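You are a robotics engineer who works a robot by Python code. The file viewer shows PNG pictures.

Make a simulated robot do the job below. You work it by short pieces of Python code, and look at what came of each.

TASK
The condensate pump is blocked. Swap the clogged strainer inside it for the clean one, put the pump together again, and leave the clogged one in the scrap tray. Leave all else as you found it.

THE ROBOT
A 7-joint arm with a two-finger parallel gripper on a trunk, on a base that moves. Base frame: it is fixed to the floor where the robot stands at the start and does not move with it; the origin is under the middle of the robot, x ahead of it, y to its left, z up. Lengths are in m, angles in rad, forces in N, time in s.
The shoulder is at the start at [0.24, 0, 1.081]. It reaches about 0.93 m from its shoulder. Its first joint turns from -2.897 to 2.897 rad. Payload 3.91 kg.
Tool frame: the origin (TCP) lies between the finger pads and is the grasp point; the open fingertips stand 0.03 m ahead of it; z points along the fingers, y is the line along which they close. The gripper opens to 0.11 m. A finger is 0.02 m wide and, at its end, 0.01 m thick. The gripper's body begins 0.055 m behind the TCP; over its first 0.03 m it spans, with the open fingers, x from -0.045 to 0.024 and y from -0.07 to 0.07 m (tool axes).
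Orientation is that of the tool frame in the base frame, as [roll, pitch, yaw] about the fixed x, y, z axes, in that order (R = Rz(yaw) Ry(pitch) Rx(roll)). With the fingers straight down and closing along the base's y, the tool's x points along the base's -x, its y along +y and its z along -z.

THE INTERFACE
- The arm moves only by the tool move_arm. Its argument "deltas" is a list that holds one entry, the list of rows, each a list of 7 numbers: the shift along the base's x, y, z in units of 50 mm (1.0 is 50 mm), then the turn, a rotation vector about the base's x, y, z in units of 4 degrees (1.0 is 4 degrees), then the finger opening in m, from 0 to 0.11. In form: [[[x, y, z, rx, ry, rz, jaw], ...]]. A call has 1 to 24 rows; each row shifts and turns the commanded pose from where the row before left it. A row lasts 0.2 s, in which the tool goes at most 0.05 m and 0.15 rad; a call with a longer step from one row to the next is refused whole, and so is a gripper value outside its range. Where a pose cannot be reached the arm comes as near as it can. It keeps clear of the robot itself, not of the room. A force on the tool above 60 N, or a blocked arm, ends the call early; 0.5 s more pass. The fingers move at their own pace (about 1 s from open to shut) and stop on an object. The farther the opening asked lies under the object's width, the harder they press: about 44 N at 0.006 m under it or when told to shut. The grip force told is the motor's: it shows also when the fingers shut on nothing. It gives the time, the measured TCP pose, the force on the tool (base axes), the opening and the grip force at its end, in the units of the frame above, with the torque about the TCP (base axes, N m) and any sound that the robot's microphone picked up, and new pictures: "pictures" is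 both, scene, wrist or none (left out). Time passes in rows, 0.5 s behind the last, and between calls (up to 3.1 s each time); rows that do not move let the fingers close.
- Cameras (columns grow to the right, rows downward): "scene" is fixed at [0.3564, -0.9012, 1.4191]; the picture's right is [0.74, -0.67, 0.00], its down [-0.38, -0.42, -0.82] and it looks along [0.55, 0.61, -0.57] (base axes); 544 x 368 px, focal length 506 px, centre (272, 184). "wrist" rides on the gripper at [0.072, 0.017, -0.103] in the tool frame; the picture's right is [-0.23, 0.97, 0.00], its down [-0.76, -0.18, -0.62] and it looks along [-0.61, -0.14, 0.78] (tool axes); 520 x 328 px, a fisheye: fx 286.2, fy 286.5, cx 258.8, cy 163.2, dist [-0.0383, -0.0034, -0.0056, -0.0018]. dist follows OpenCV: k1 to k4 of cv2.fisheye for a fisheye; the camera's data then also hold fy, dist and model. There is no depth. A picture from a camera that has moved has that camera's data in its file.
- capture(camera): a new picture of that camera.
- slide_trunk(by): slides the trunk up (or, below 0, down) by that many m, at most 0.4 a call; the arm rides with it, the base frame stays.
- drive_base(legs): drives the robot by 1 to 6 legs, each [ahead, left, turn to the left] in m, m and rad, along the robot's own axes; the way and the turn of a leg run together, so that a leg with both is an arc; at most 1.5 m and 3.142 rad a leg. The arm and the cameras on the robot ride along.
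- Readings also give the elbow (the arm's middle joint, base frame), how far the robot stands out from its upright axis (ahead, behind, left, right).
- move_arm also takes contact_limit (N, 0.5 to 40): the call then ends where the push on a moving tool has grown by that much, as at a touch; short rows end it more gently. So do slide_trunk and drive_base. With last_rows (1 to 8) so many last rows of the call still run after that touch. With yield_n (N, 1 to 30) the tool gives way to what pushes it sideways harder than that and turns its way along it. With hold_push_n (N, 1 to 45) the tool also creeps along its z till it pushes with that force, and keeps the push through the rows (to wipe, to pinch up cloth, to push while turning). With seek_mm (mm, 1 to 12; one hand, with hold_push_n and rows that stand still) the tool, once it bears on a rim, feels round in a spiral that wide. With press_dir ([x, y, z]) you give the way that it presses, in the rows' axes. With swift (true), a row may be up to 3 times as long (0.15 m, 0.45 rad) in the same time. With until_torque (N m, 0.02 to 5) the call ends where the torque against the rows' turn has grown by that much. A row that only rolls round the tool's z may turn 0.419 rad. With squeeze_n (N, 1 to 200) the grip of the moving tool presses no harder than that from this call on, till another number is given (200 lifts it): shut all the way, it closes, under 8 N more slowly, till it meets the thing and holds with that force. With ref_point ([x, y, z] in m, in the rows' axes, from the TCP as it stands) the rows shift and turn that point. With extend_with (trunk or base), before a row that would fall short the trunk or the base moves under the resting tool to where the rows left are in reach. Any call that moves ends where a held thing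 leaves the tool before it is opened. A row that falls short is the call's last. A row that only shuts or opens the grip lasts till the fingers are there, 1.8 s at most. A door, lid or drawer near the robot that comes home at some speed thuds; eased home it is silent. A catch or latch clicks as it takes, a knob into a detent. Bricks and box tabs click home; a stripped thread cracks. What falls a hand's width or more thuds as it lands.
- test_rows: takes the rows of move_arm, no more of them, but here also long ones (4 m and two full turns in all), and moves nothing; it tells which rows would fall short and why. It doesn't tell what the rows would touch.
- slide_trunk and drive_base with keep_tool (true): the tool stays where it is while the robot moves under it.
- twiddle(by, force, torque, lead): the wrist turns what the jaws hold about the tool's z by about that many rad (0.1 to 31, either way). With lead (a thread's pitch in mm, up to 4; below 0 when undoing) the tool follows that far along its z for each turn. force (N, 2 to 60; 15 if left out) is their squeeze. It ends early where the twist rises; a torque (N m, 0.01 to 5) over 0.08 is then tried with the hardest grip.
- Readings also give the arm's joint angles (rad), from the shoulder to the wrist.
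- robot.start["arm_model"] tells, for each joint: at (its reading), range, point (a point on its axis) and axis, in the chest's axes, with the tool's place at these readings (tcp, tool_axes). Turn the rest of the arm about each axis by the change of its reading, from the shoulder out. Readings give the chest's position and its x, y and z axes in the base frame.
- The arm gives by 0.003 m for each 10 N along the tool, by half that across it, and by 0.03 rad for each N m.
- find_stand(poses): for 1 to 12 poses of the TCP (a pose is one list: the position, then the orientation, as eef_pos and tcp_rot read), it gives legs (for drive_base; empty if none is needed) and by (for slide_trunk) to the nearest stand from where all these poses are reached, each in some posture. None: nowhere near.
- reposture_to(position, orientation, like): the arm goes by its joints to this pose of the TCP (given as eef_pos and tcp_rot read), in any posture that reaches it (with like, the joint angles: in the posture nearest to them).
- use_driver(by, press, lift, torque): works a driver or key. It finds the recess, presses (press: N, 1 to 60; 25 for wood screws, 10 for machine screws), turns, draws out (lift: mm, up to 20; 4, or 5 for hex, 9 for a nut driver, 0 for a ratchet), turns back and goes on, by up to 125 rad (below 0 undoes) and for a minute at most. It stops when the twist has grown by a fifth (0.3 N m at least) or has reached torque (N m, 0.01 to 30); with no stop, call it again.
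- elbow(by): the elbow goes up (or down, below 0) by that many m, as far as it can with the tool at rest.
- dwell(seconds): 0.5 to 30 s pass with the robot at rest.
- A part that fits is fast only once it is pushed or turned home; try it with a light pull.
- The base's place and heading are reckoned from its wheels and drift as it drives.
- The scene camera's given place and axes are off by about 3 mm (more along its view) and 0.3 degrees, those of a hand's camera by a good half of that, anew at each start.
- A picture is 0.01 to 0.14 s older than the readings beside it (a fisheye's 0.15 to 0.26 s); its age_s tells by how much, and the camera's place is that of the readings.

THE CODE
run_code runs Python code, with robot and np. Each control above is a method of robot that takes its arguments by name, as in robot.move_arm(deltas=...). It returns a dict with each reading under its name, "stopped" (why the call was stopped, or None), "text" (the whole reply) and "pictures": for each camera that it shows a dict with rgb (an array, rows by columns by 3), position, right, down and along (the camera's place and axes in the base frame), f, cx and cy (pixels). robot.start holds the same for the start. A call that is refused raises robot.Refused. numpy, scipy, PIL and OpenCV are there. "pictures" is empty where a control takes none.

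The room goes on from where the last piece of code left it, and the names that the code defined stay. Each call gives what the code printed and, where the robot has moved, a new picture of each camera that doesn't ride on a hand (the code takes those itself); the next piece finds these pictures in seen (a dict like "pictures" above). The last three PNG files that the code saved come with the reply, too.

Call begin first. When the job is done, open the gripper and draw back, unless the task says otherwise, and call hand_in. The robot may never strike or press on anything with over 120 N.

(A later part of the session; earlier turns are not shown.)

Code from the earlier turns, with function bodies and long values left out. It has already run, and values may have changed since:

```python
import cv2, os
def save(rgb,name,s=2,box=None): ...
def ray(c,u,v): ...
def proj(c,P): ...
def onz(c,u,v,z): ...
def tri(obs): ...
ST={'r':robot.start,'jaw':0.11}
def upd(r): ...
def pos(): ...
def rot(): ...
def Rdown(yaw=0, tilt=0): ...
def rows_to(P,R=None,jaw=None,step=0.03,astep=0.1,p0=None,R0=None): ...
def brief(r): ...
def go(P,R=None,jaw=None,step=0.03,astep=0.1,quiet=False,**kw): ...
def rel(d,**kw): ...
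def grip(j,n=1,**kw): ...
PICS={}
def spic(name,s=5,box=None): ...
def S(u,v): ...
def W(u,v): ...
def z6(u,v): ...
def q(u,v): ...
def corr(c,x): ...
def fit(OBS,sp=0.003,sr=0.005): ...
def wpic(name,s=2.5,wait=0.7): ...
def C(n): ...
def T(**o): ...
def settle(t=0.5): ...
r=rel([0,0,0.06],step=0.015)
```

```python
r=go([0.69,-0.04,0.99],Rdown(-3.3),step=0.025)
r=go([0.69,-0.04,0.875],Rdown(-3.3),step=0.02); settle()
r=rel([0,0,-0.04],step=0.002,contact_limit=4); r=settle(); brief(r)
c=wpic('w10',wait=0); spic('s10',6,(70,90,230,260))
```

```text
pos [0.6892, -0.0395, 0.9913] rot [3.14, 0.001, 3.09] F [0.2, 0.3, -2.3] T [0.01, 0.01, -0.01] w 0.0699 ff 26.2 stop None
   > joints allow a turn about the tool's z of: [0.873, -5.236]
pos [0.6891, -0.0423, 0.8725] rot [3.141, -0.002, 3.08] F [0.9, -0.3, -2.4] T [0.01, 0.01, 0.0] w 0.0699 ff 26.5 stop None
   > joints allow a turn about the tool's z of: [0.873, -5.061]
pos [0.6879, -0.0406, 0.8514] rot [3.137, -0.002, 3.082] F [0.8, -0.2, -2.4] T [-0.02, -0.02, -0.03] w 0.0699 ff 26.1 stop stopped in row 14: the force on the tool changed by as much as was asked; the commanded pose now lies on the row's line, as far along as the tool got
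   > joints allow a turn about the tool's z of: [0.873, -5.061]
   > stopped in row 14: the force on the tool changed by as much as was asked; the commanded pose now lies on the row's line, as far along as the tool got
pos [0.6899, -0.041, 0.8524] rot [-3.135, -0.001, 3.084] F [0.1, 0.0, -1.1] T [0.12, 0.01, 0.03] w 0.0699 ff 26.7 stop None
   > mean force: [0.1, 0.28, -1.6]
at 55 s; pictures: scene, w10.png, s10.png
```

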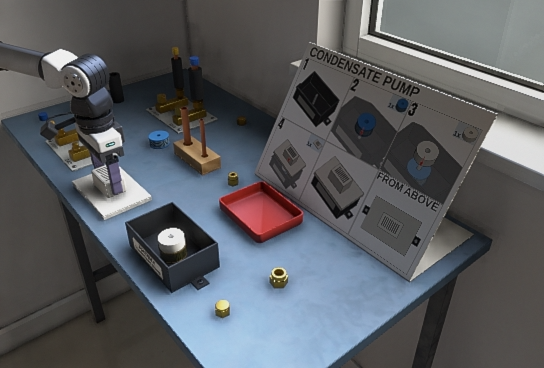

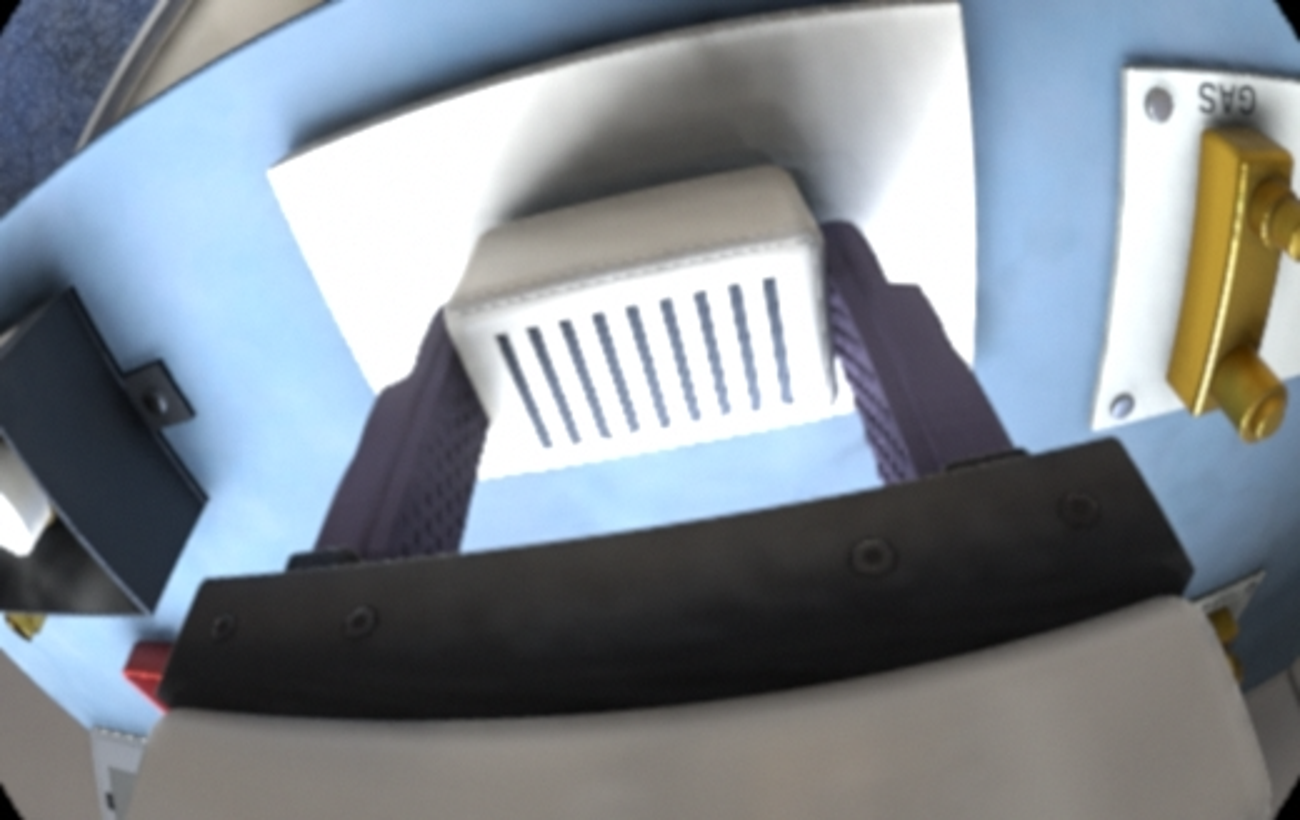

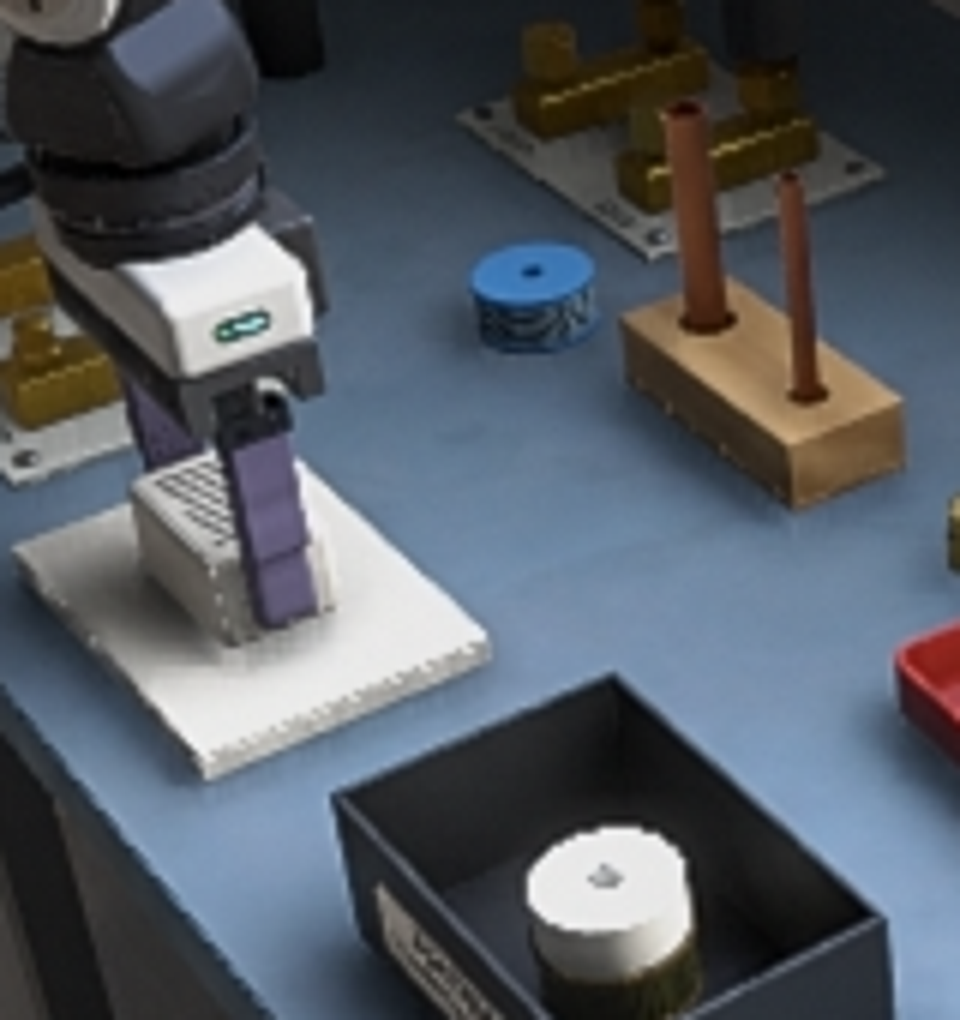

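```python
r=rel([0,0,-0.001]); r=settle(); brief(r)
LIDPARK=(pos(),rot())
r=grip(0.095); 
r=rel([0,0,0.09],step=0.015)
r=go([0.62,-0.29,0.95],Rdown(-3.3)); c=wpic('w11')
r=go([0.68,-0.29,0.93],Rdown(-3.3)); c=wpic('w12')
r=go([0.68,-0.28,0.93],Rdown(80)); c=wpic('w13')
```

```text
pos [0.6898, -0.0411, 0.853] rot [3.14, -0.002, 3.079] F [1.9, 0.1, 1.5] T [0.32, -0.03, -0.02] w 0.0699 ff 26.4 stop None
   > joints allow a turn about the tool's z of: [0.873, -5.061]
pos [0.6898, -0.0409, 0.8532] rot [-3.139, 0.001, 3.08] F [0.5, -0.6, 1.1] T [0.28, 0.06, -0.04] w 0.0699 ff 27.0 stop None
   > mean force: [0.28, 0.02, 1.09]
pos [0.6891, -0.0398, 0.8518] rot [-3.139, -0.001, 3.08] F [-0.1, -0.5, 0.4] T [0.01, -0.02, 0.0] w 0.0948 ff 0.1 stop None
   > mean force: [0.28, -0.03, 0.33]
   > joints allow a turn about the tool's z of: [0.873, -5.061]
pos [0.6893, -0.0393, 0.9414] rot [-3.139, 0.001, 3.08] F [0.8, -0.2, -0.9] T [0.02, -0.01, 0.02] w 0.0948 ff 0.0 stop None
   > joints allow a turn about the tool's z of: [0.873, -5.236]
pos [0.6214, -0.2915, 0.9498] rot [3.138, -0.002, 3.093] F [0.9, -0.2, -0.2] T [0.02, 0.03, -0.03] w 0.0948 ff 0.0 stop None
   > joints allow a turn about the tool's z of: [1.396, -4.712]
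pos [0.6782, -0.2908, 0.9295] rot [-3.137, -0.001, 3.08] F [0.4, 0.4, 0.4] T [0.0, 0.01, -0.01] w 0.0948 ff 0.1 stop None
   > joints allow a turn about the tool's z of: [1.222, -4.887]
pos [0.6795, -0.2794, 0.9308] rot [-3.141, -0.005, -1.741] F [0.8, -0.1, 0.1] T [0.0, 0.0, -0.01] w 0.0948 ff 0.1 stop None
   > joints allow a turn about the tool's z of: [2.618, -3.491]
at 67 s; pictures: scene, w11.png, w12.png, w13.png
```

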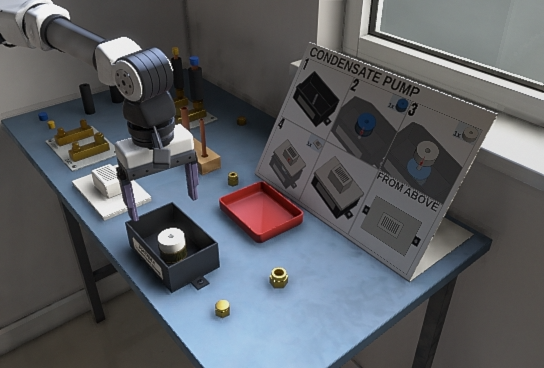

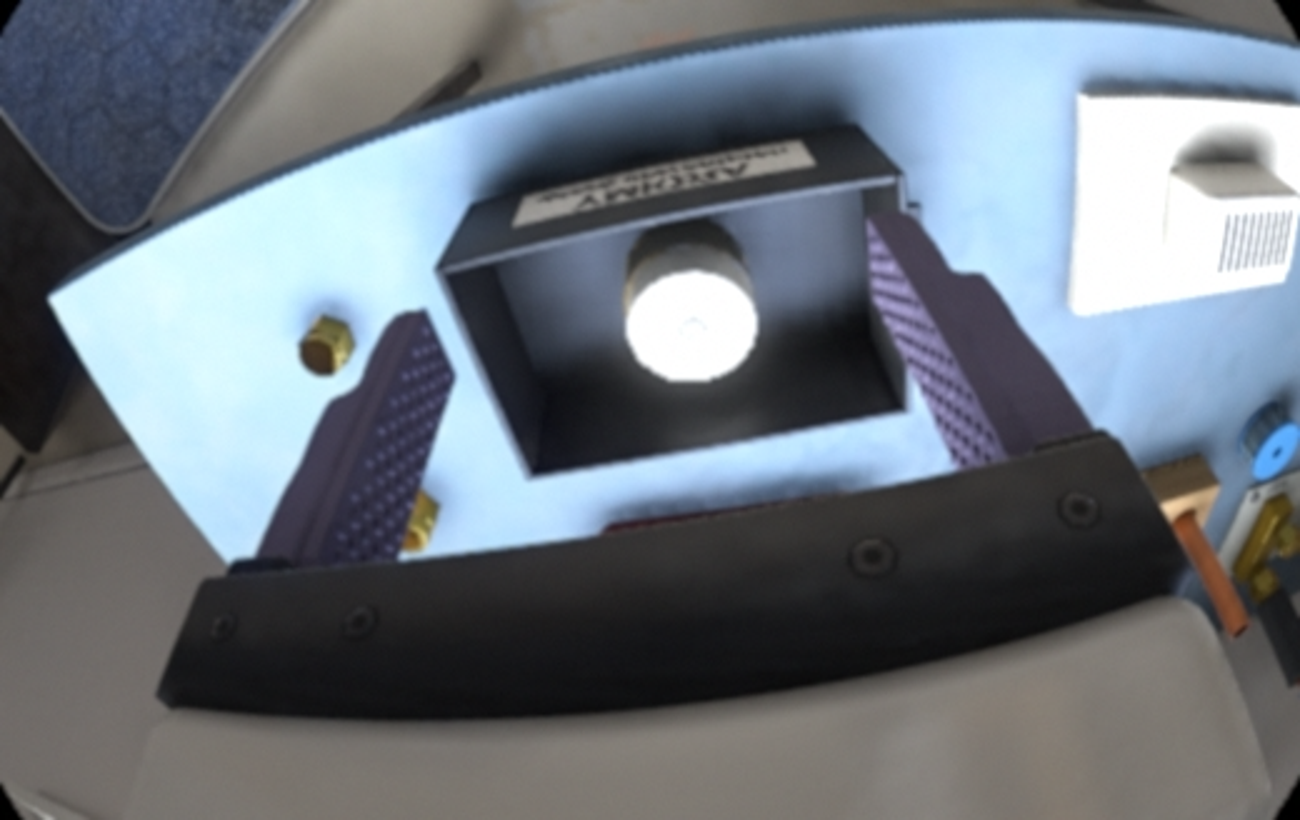

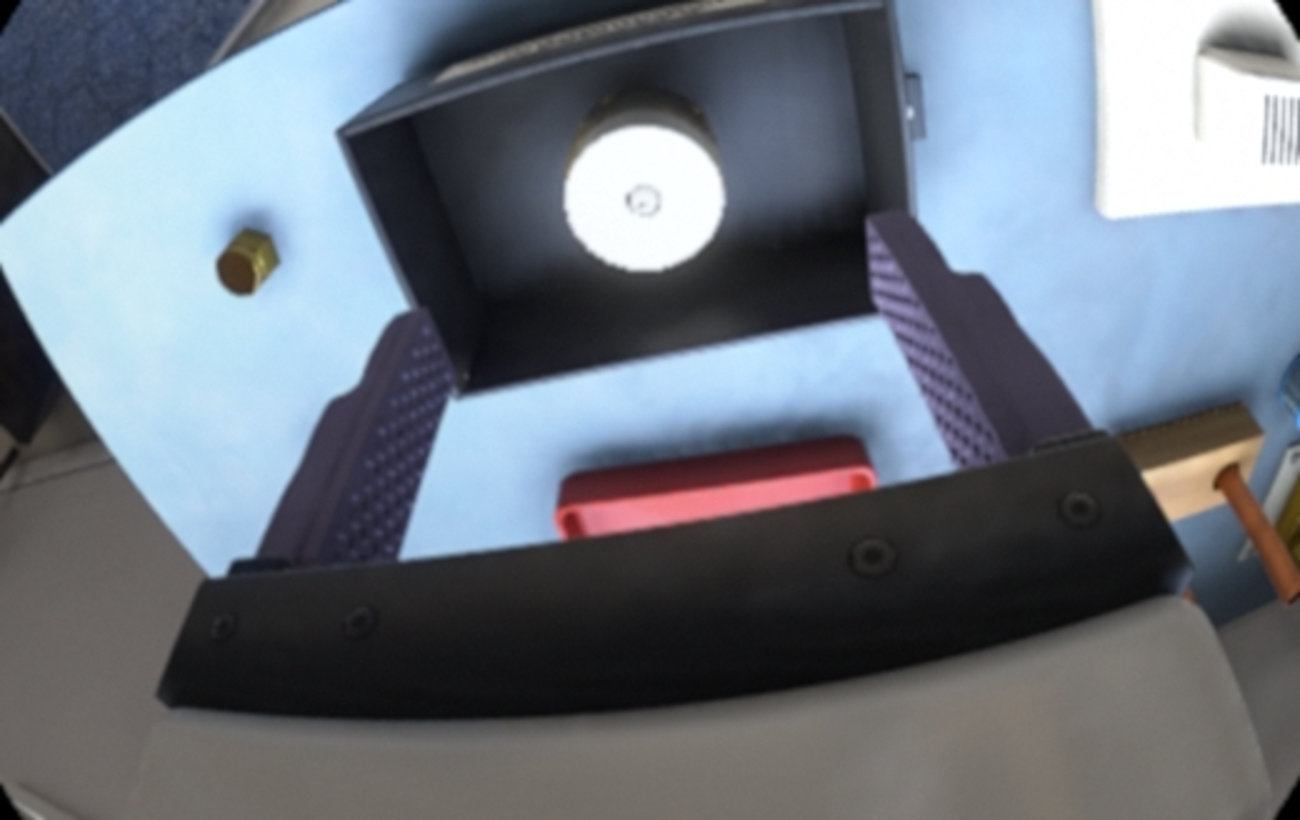

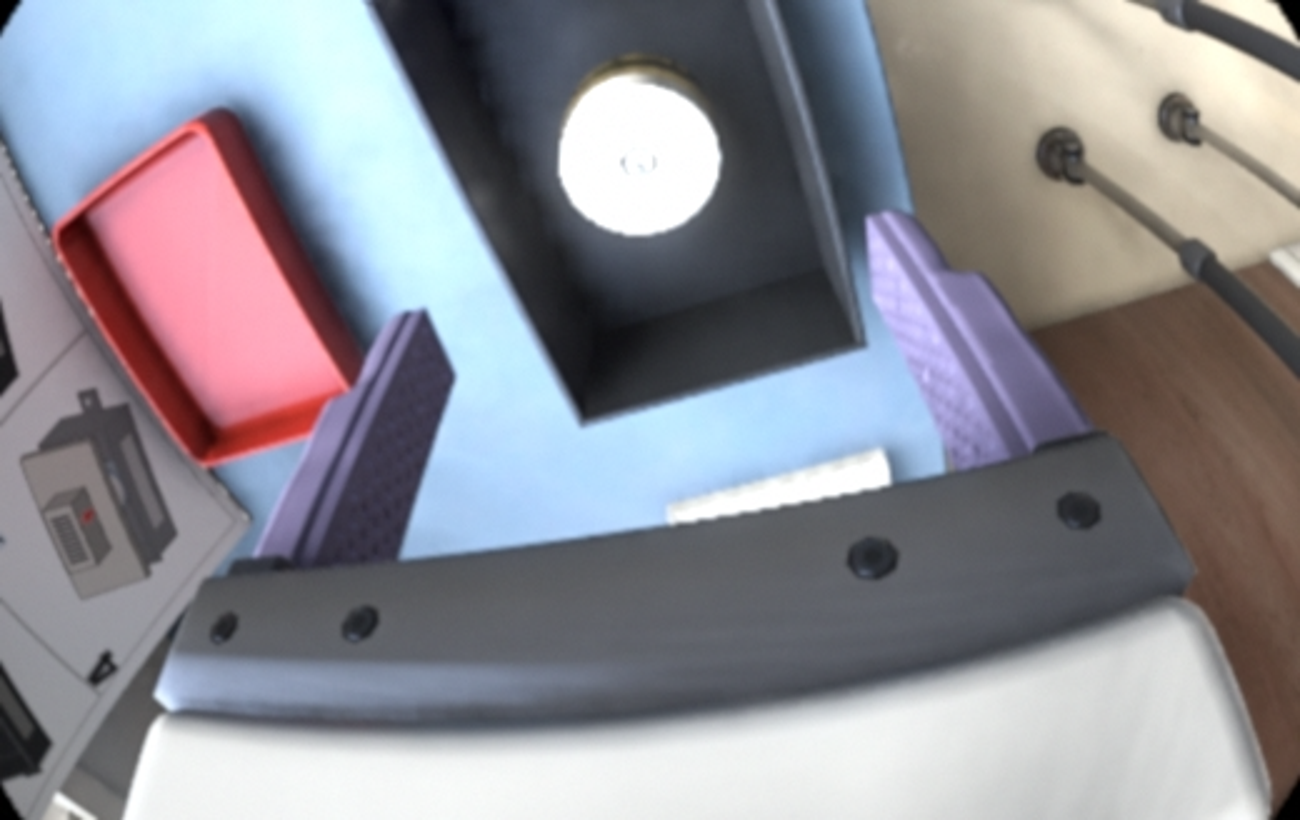

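```python
print('float',T(w11=(692,324),w12=(644,201),w13=(638,161)))
print('rim -x-y',T(w11=(437,270),w12=(337,131)))
print('rim +x-y',T(w11=(529,478),w12=(458,399)))
print('rim +x+y',T(w11=(908,411),w13=(583,426)))
print('rim -x+y',T(w11=(901,174),w13=(866,347)))
def circ(n,pts,z):
    P=np.array([onz(C(n),*uv,z)[:2] for uv in pts])
    A=np.c_[2*P,np.ones(len(P))]; b=(P**2).sum(1); x=np.linalg.lstsq(A,b,rcond=None)[0]
    rr=np.sqrt(x[2]+x[0]**2+x[1]**2)
    return x[:2],rr,np.std(np.linalg.norm(P-x[:2],axis=1))
def blob(n,seed,thr=200,ch=None):
    g=PICS[n]['rgb'].astype(np.float32); g=g.mean(2) if ch is None else ch(g)
    G=cv2.resize(g,None,fx=4,fy=4,interpolation=cv2.INTER_CUBIC)
    m=(G>thr).astype(np.uint8)
    cs,_=cv2.findContours(m,cv2.RETR_LIST,cv2.CHAIN_APPROX_NONE)
    cs=[c for c in cs if cv2.pointPolygonTest(c,(seed[0]*4,seed[1]*4),False)>0]
    c=max(cs,key=cv2.contourArea)[:,0,:]
    return (c[::8]+0.5)/4
for n,sd in [('w11',q(660,324)),('w12',q(600,201)),('w13',q(600,161))]:
    pts=blob(n,sd,200)
    for z in (0.845,0.85,0.855): print(n,z,circ(n,pts,z))
spic('s13',12,(135,205,225,290))
```

```text
float (array([ 0.6783, -0.2907,  0.8452]), array([1.3, 0.4, 1.2]))
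rim -x-y (array([ 0.6261, -0.3611,  0.8583]), array([0.5, 0.5]))
rim +x-y (array([ 0.7238, -0.3693,  0.8519]), array([0.3, 0.3]))
rim +x+y (array([ 0.7278, -0.2206,  0.8576]), array([0.7, 0.7]))
rim -x+y (array([ 0.6352, -0.2147,  0.8565]), array([1.2, 1.2]))
w11 0.845 (array([ 0.679 , -0.2918]), np.float64(0.022270512692388274), np.float64(0.0002533984613635995))
w11 0.85 (array([ 0.6759, -0.2913]), np.float64(0.021736034577743837), np.float64(0.00024731705974732513))
w11 0.855 (array([ 0.6728, -0.2908]), np.float64(0.021201556463096696), np.float64(0.0002412356581310531))
w12 0.845 (array([ 0.6786, -0.2908]), np.float64(0.022151239016581087), np.float64(0.0001435095970820411))
w12 0.85 (array([ 0.6767, -0.2902]), np.float64(0.021564736283248058), np.float64(0.00013970986511738695))
w12 0.855 (array([ 0.6747, -0.2896]), np.float64(0.02097823354991316), np.float64(0.00013591013315273294))
w13 0.845 (array([ 0.6789, -0.2901]), np.float64(0.022650892143959878), np.float64(0.0008345184288036414))
w13 0.85 (array([ 0.6782, -0.2916]), np.float64(0.022049882935579), np.float64(0.000812375669168298))
w13 0.855 (array([ 0.6775, -0.2931]), np.float64(0.02144887372719146), np.float64(0.0007902329095328665))
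at 67 s; pictures: s13.png
```

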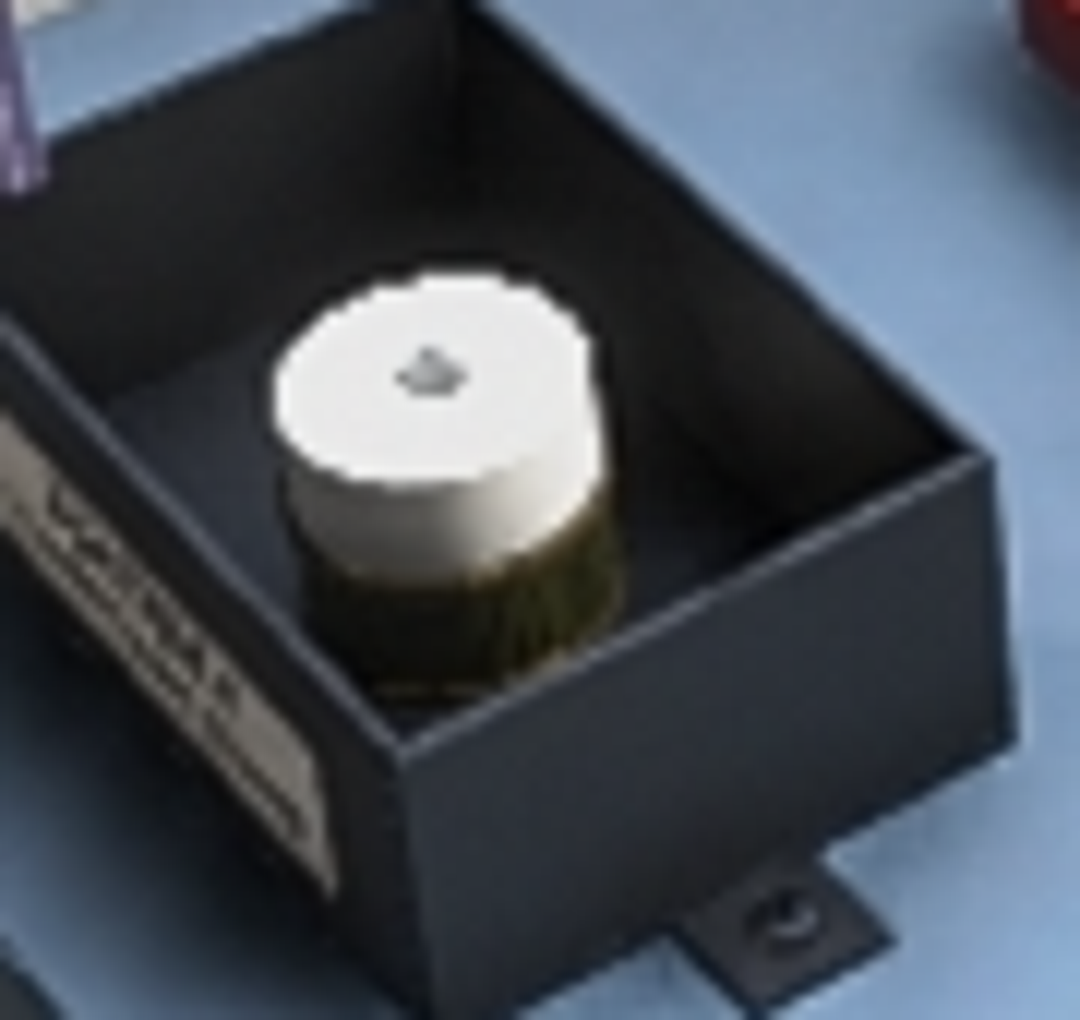

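```python
def fine(P,R=None,tol=0.0005,n=3,**kw):
    for i in range(n):
        settle()
        e=np.asarray(P)-pos()
        if np.abs(e).max()<tol: break
        go(P,R,quiet=True,**kw)
    else: settle()
    print('fine err mm',np.round((pos()-np.asarray(P))*1000,1),ST['r']['tcp_rot'],ST['r']['text'].split('mean force')[-1][:26].strip())
POST=np.array([0.678,-0.2906])
R0=Rdown(-3.3)
r=go([*POST,0.92],R0,jaw=0.066); fine([*POST,0.92],R0)
r=go([*POST,0.862],R0,step=0.01,contact_limit=5); fine([*POST,0.862],R0)
c=wpic('w14',wait=0); spic('s14',8,(115,170,235,295))
```

```text
pos [0.6771, -0.2907, 0.9214] rot [-3.14, 0.001, 3.085] F [0.3, 0.4, -0.9] T [0.01, -0.04, 0.0] w 0.0669 ff 0.2 stop None
   > joints allow a turn about the tool's z of: [1.222, -4.887]
fine err mm [ 0.1 -1.6 -1.5] [-3.139, -0.001, 3.085] : [-0.2, 0.17, -0.31]
ft_t
pos [0.6778, -0.2889, 0.8623] rot [3.137, 0.002, 3.087] F [-0.5, -0.3, -0.7] T [0.03, 0.02, -0.02] w 0.0669 ff 0.0 stop None
   > joints allow a turn about the tool's z of: [1.222, -4.712]
fine err mm [-0.1 -0.2  0.4] [-3.14, -0.002, 3.086] : [-0.1, -0.28, 0.49]
ft_t
at 78 s; pictures: scene, w14.png, s14.png
```

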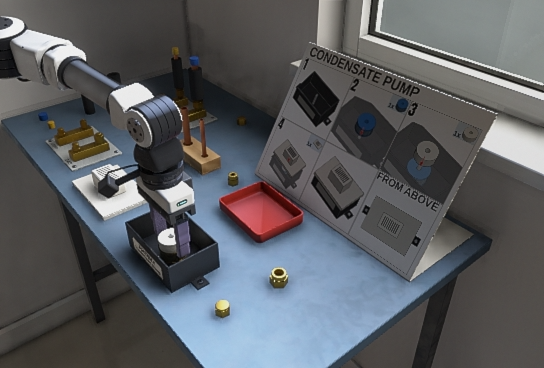

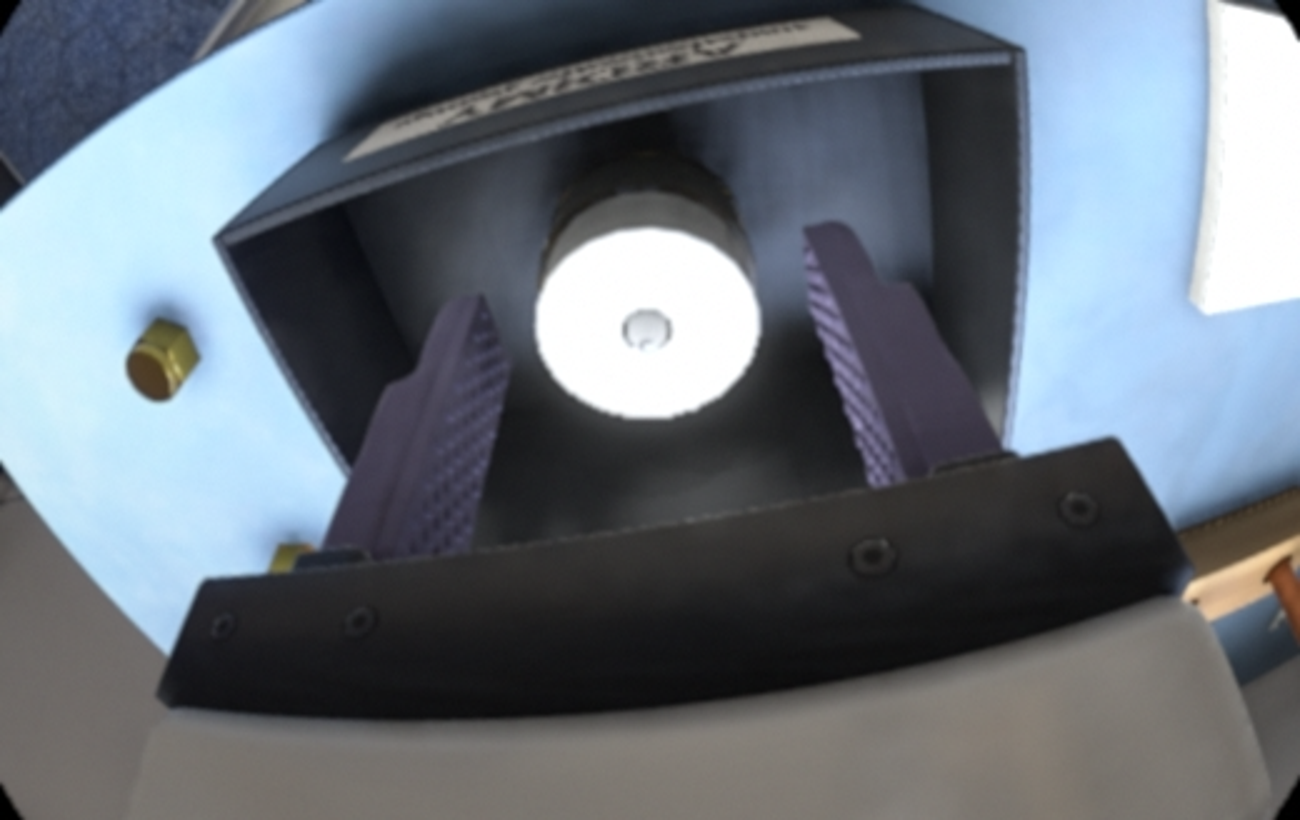

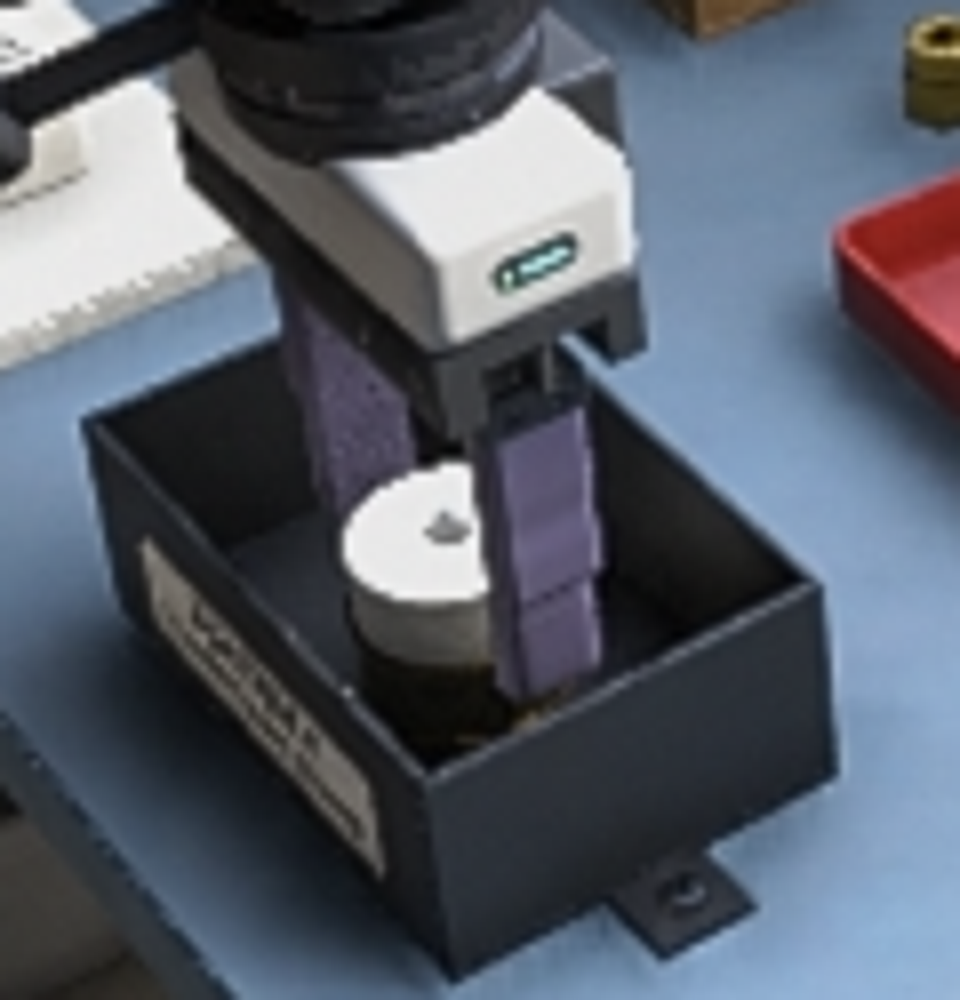

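```python
for z in (0.845,0.847,0.85): print(z,circ('w14',blob('w14',q(590,324),200),z))
r=grip(0.0,squeeze_n=12); r=settle(); brief(r)
FLGRIP=(pos(),rot()); c=wpic('w15',wait=0)
r=rel([0,0,0.03],step=0.002,contact_limit=6); r=settle(); brief(r)
c=wpic('w16',wait=0); spic('s16',8,(115,170,235,295))
```

```text
0.845 (array([ 0.6797, -0.2915]), np.float64(0.022182642847628588), np.float64(0.00011321934142437616))
0.847 (array([ 0.6785, -0.2911]), np.float64(0.021813677344527972), np.float64(0.00011133615592850866))
0.85 (array([ 0.6767, -0.2906]), np.float64(0.021260229089861988), np.float64(0.00010851137768472177))
pos [0.6779, -0.2907, 0.8624] rot [-3.139, -0.005, 3.081] F [0.4, -0.2, 0.5] T [-0.01, 0.02, -0.01] w 0.0433 ff 11.8 stop None
   > mean force: [-0.19, -0.02, -0.06]
   > joints allow a turn about the tool's z of: [1.222, -4.712]
pos [0.6779, -0.2907, 0.8624] rot [-3.139, -0.005, 3.081] F [-0.1, -0.4, -0.4] T [0.0, -0.01, 0.0] w 0.0433 ff 11.3 stop None
   > mean force: [0.2, 0.12, -0.18]
pos [0.6781, -0.2921, 0.8913] rot [-3.139, -0.001, 3.085] F [-0.9, 0.0, -0.5] T [-0.03, -0.01, -0.02] w 0.0433 ff 11.3 stop None
   > joints allow a turn about the tool's z of: [1.222, -4.887]
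pos [0.678, -0.2922, 0.8911] rot [-3.14, -0.002, 3.082] F [0.6, 1.3, -0.7] T [-0.02, 0.02, 0.01] w 0.0433 ff 11.3 stop None
   > mean force: [0.08, 0.02, 0.13]
at 85 s; pictures: scene, w15.png, w16.png, s16.png
```

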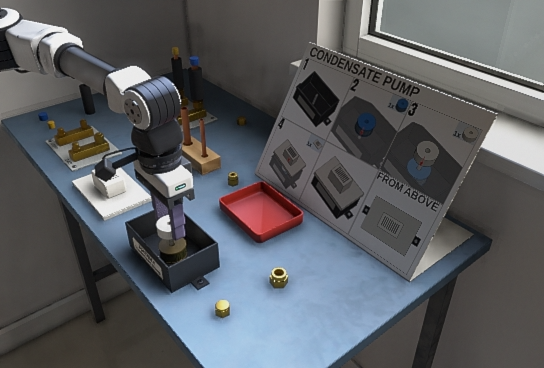

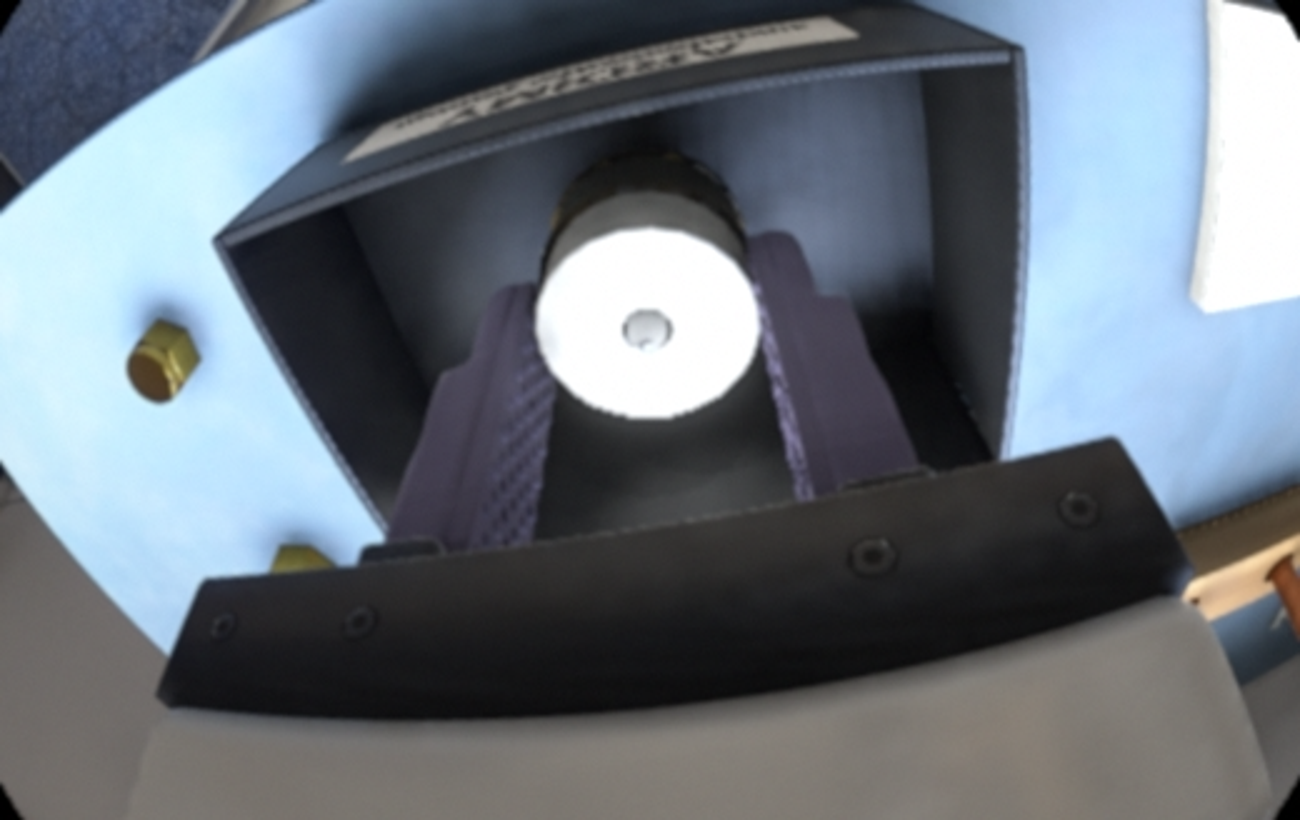

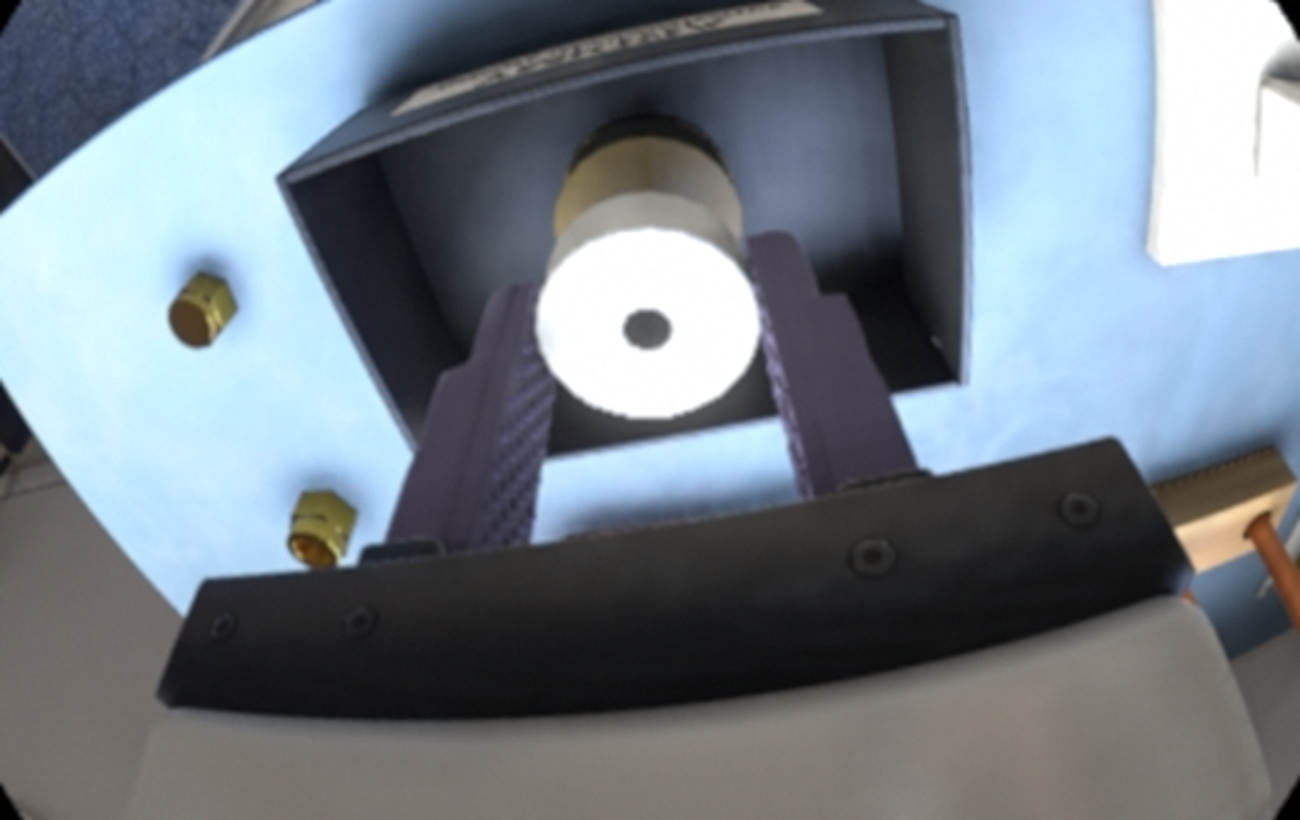

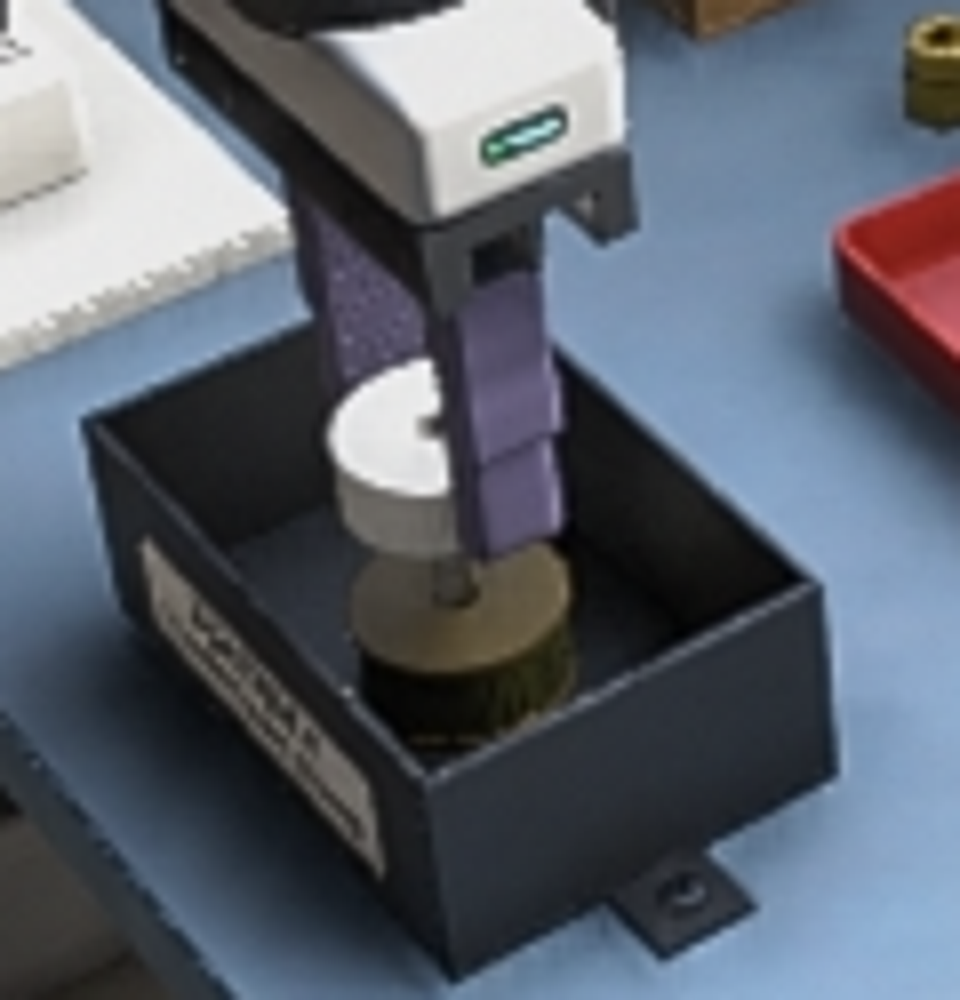

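```python
r=rel([0,0,0.05],step=0.015)
FP=np.array([0.795,-0.15])
r=go([*FP,0.935],R0,step=0.02)
r=go([*FP,0.85],R0,step=0.015); settle()
r=go([*FP,0.828],R0,step=0.0015,contact_limit=3); r=settle(); brief(r)
c=wpic('w17',wait=0); spic('s17',8,(125,110,245,235))
```

```text
pos [0.6781, -0.2927, 0.9417] rot [-3.14, -0.002, 3.082] F [0.2, 0.3, 0.0] T [0.0, 0.03, -0.02] w 0.0433 ff 10.8 stop None
   > joints allow a turn about the tool's z of: [1.222, -4.887]
pos [0.7977, -0.1483, 0.9349] rot [-3.138, -0.004, 3.082] F [-0.5, -0.3, -0.2] T [0.04, -0.03, 0.02] w 0.0433 ff 11.8 stop None
   > joints allow a turn about the tool's z of: [0.698, -5.411]
pos [0.792, -0.1485, 0.8503] rot [-3.141, 0.009, 3.083] F [0.9, -0.7, 0.0] T [0.02, -0.02, 0.01] w 0.0433 ff 11.4 stop None
   > joints allow a turn about the tool's z of: [0.698, -5.236]
pos [0.7944, -0.1523, 0.8338] rot [3.138, 0.001, 3.082] F [-0.3, 0.4, 0.9] T [0.0, 0.02, 0.02] w 0.0433 ff 11.7 stop stopped in row 14: the force on the tool changed by as much as was asked; the commanded pose now lies on the row's line, as far along as the tool got
   > joints allow a turn about the tool's z of: [0.698, -5.236]
   > stopped in row 14: the force on the tool changed by as much as was asked; the commanded pose now lies on the row's line, as far along as the tool got
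pos [0.7944, -0.1523, 0.8338] rot [3.138, 0.001, 3.082] F [0.0, 0.2, 0.3] T [0.03, -0.01, 0.02] w 0.0433 ff 11.4 stop None
   > mean force: [-0.27, -0.21, 0.04]
at 94 s; pictures: scene, w17.png, s17.png
```

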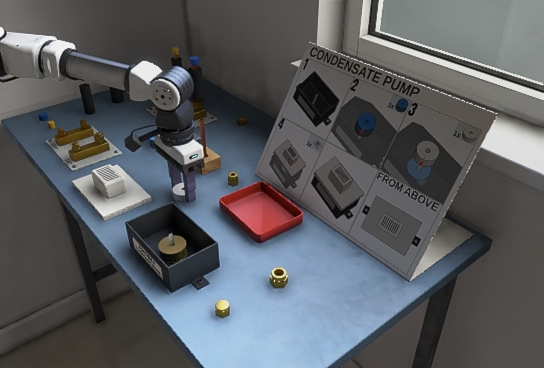

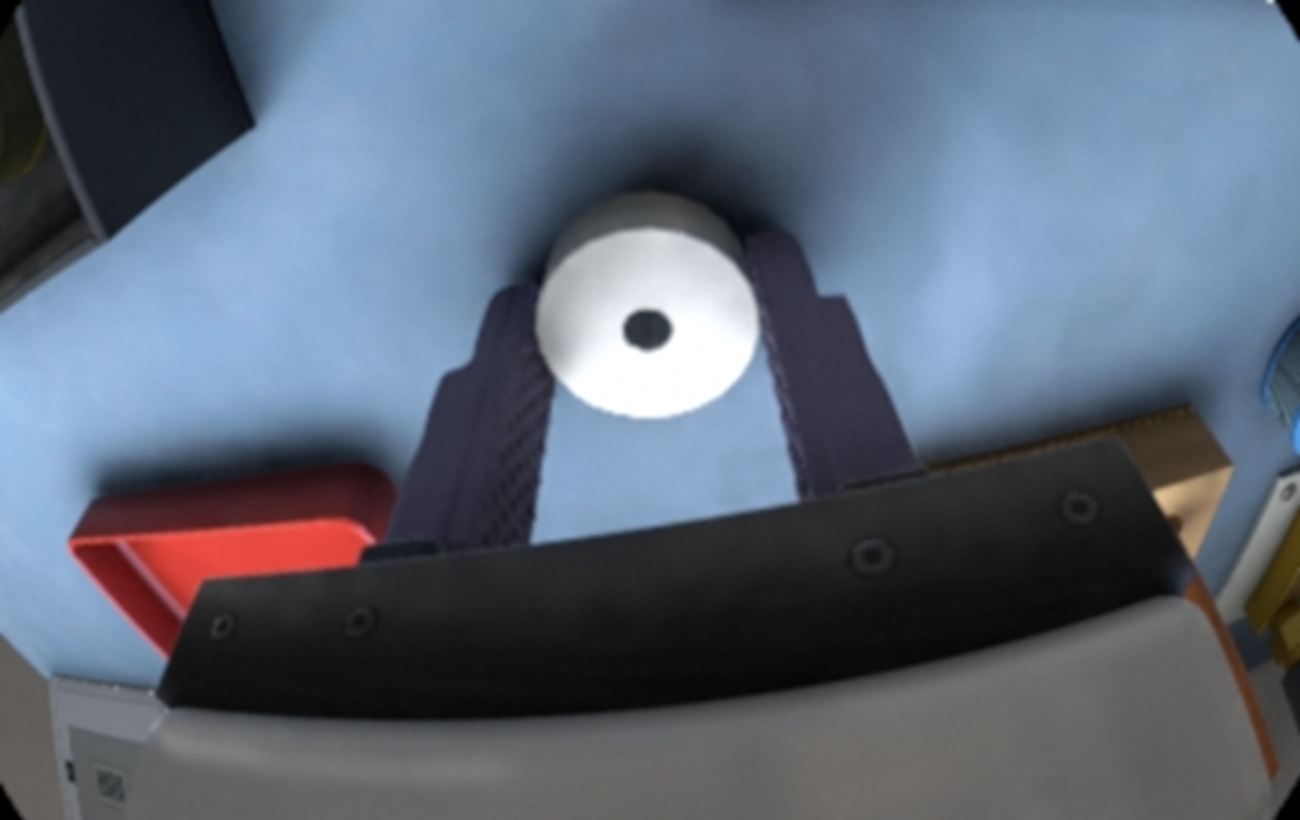

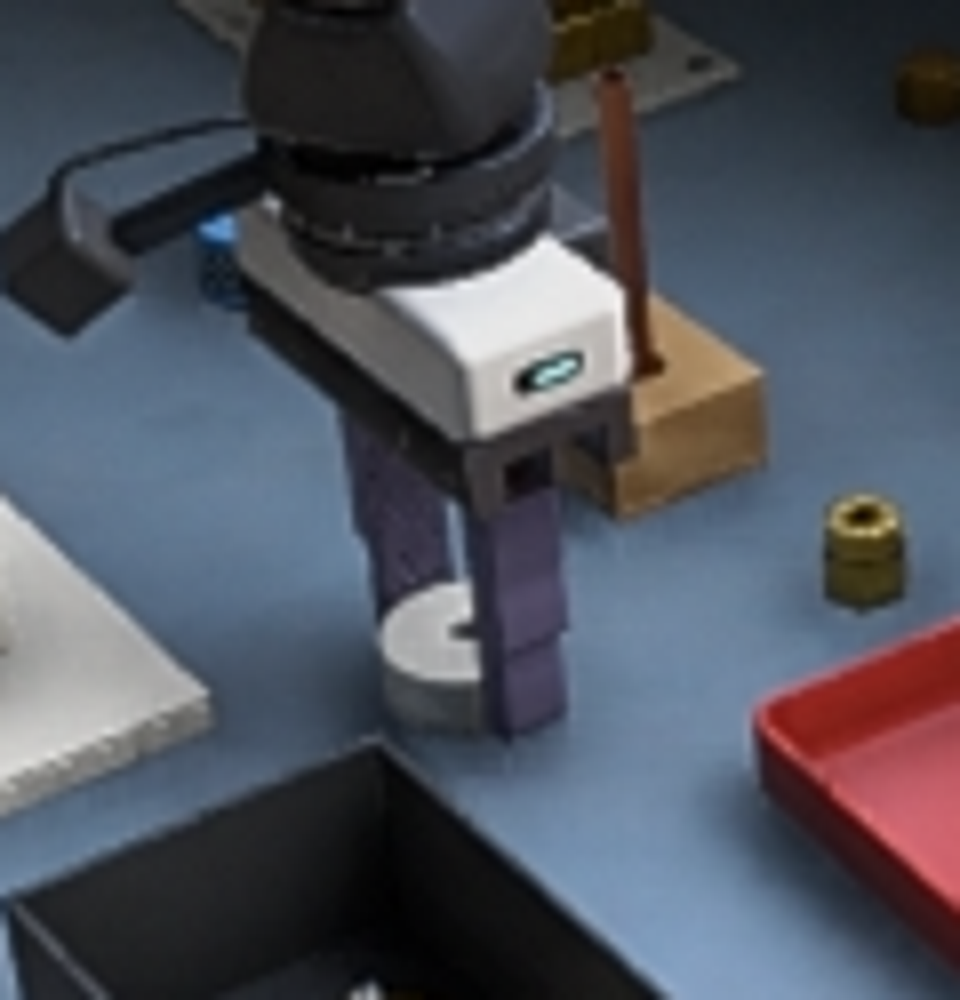

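```python
FLPARK=(pos(),rot())
r=grip(0.066)
r=rel([0,0,0.1],step=0.015)
r=go([*POST,0.92],R0,jaw=0.07); c=wpic('w18')
r=go([*POST,0.842],R0,step=0.01,contact_limit=5); fine([*POST,0.842],R0)
c=wpic('w19',wait=0); spic('s19',8,(115,170,235,295))
```

```text
pos [0.7944, -0.1523, 0.8338] rot [3.138, 0.001, 3.082] F [0.3, 0.5, -0.1] T [-0.05, 0.0, -0.01] w 0.0664 ff 0.0 stop None
   > mean force: [-0.1, 0.04, -0.08]
   > joints allow a turn about the tool's z of: [0.698, -5.236]
pos [0.7962, -0.1524, 0.9346] rot [3.138, 0.001, 3.082] F [-0.1, 0.0, 0.1] T [0.0, -0.01, -0.01] w 0.0664 ff 0.1 stop None
   > joints allow a turn about the tool's z of: [0.698, -5.236]
pos [0.6757, -0.2901, 0.9201] rot [-3.14, -0.003, 3.091] F [-0.5, 1.2, 0.8] T [-0.01, 0.01, 0.0] w 0.0704 ff 0.0 stop None
   > joints allow a turn about the tool's z of: [1.222, -4.887]
pos [0.68, -0.2895, 0.8423] rot [3.138, 0.008, 3.083] F [-0.5, 0.7, 1.0] T [0.01, -0.03, -0.02] w 0.0704 ff 0.1 stop None
   > joints allow a turn about the tool's z of: [1.222, -4.712]
fine err mm [-1.2 -1.1  1.3] [-3.14, 0.007, 3.082] : [-0.09, 0.1, -0.15]
ft_t
at 107 s; pictures: scene, w18.png, w19.png, s19.png
```

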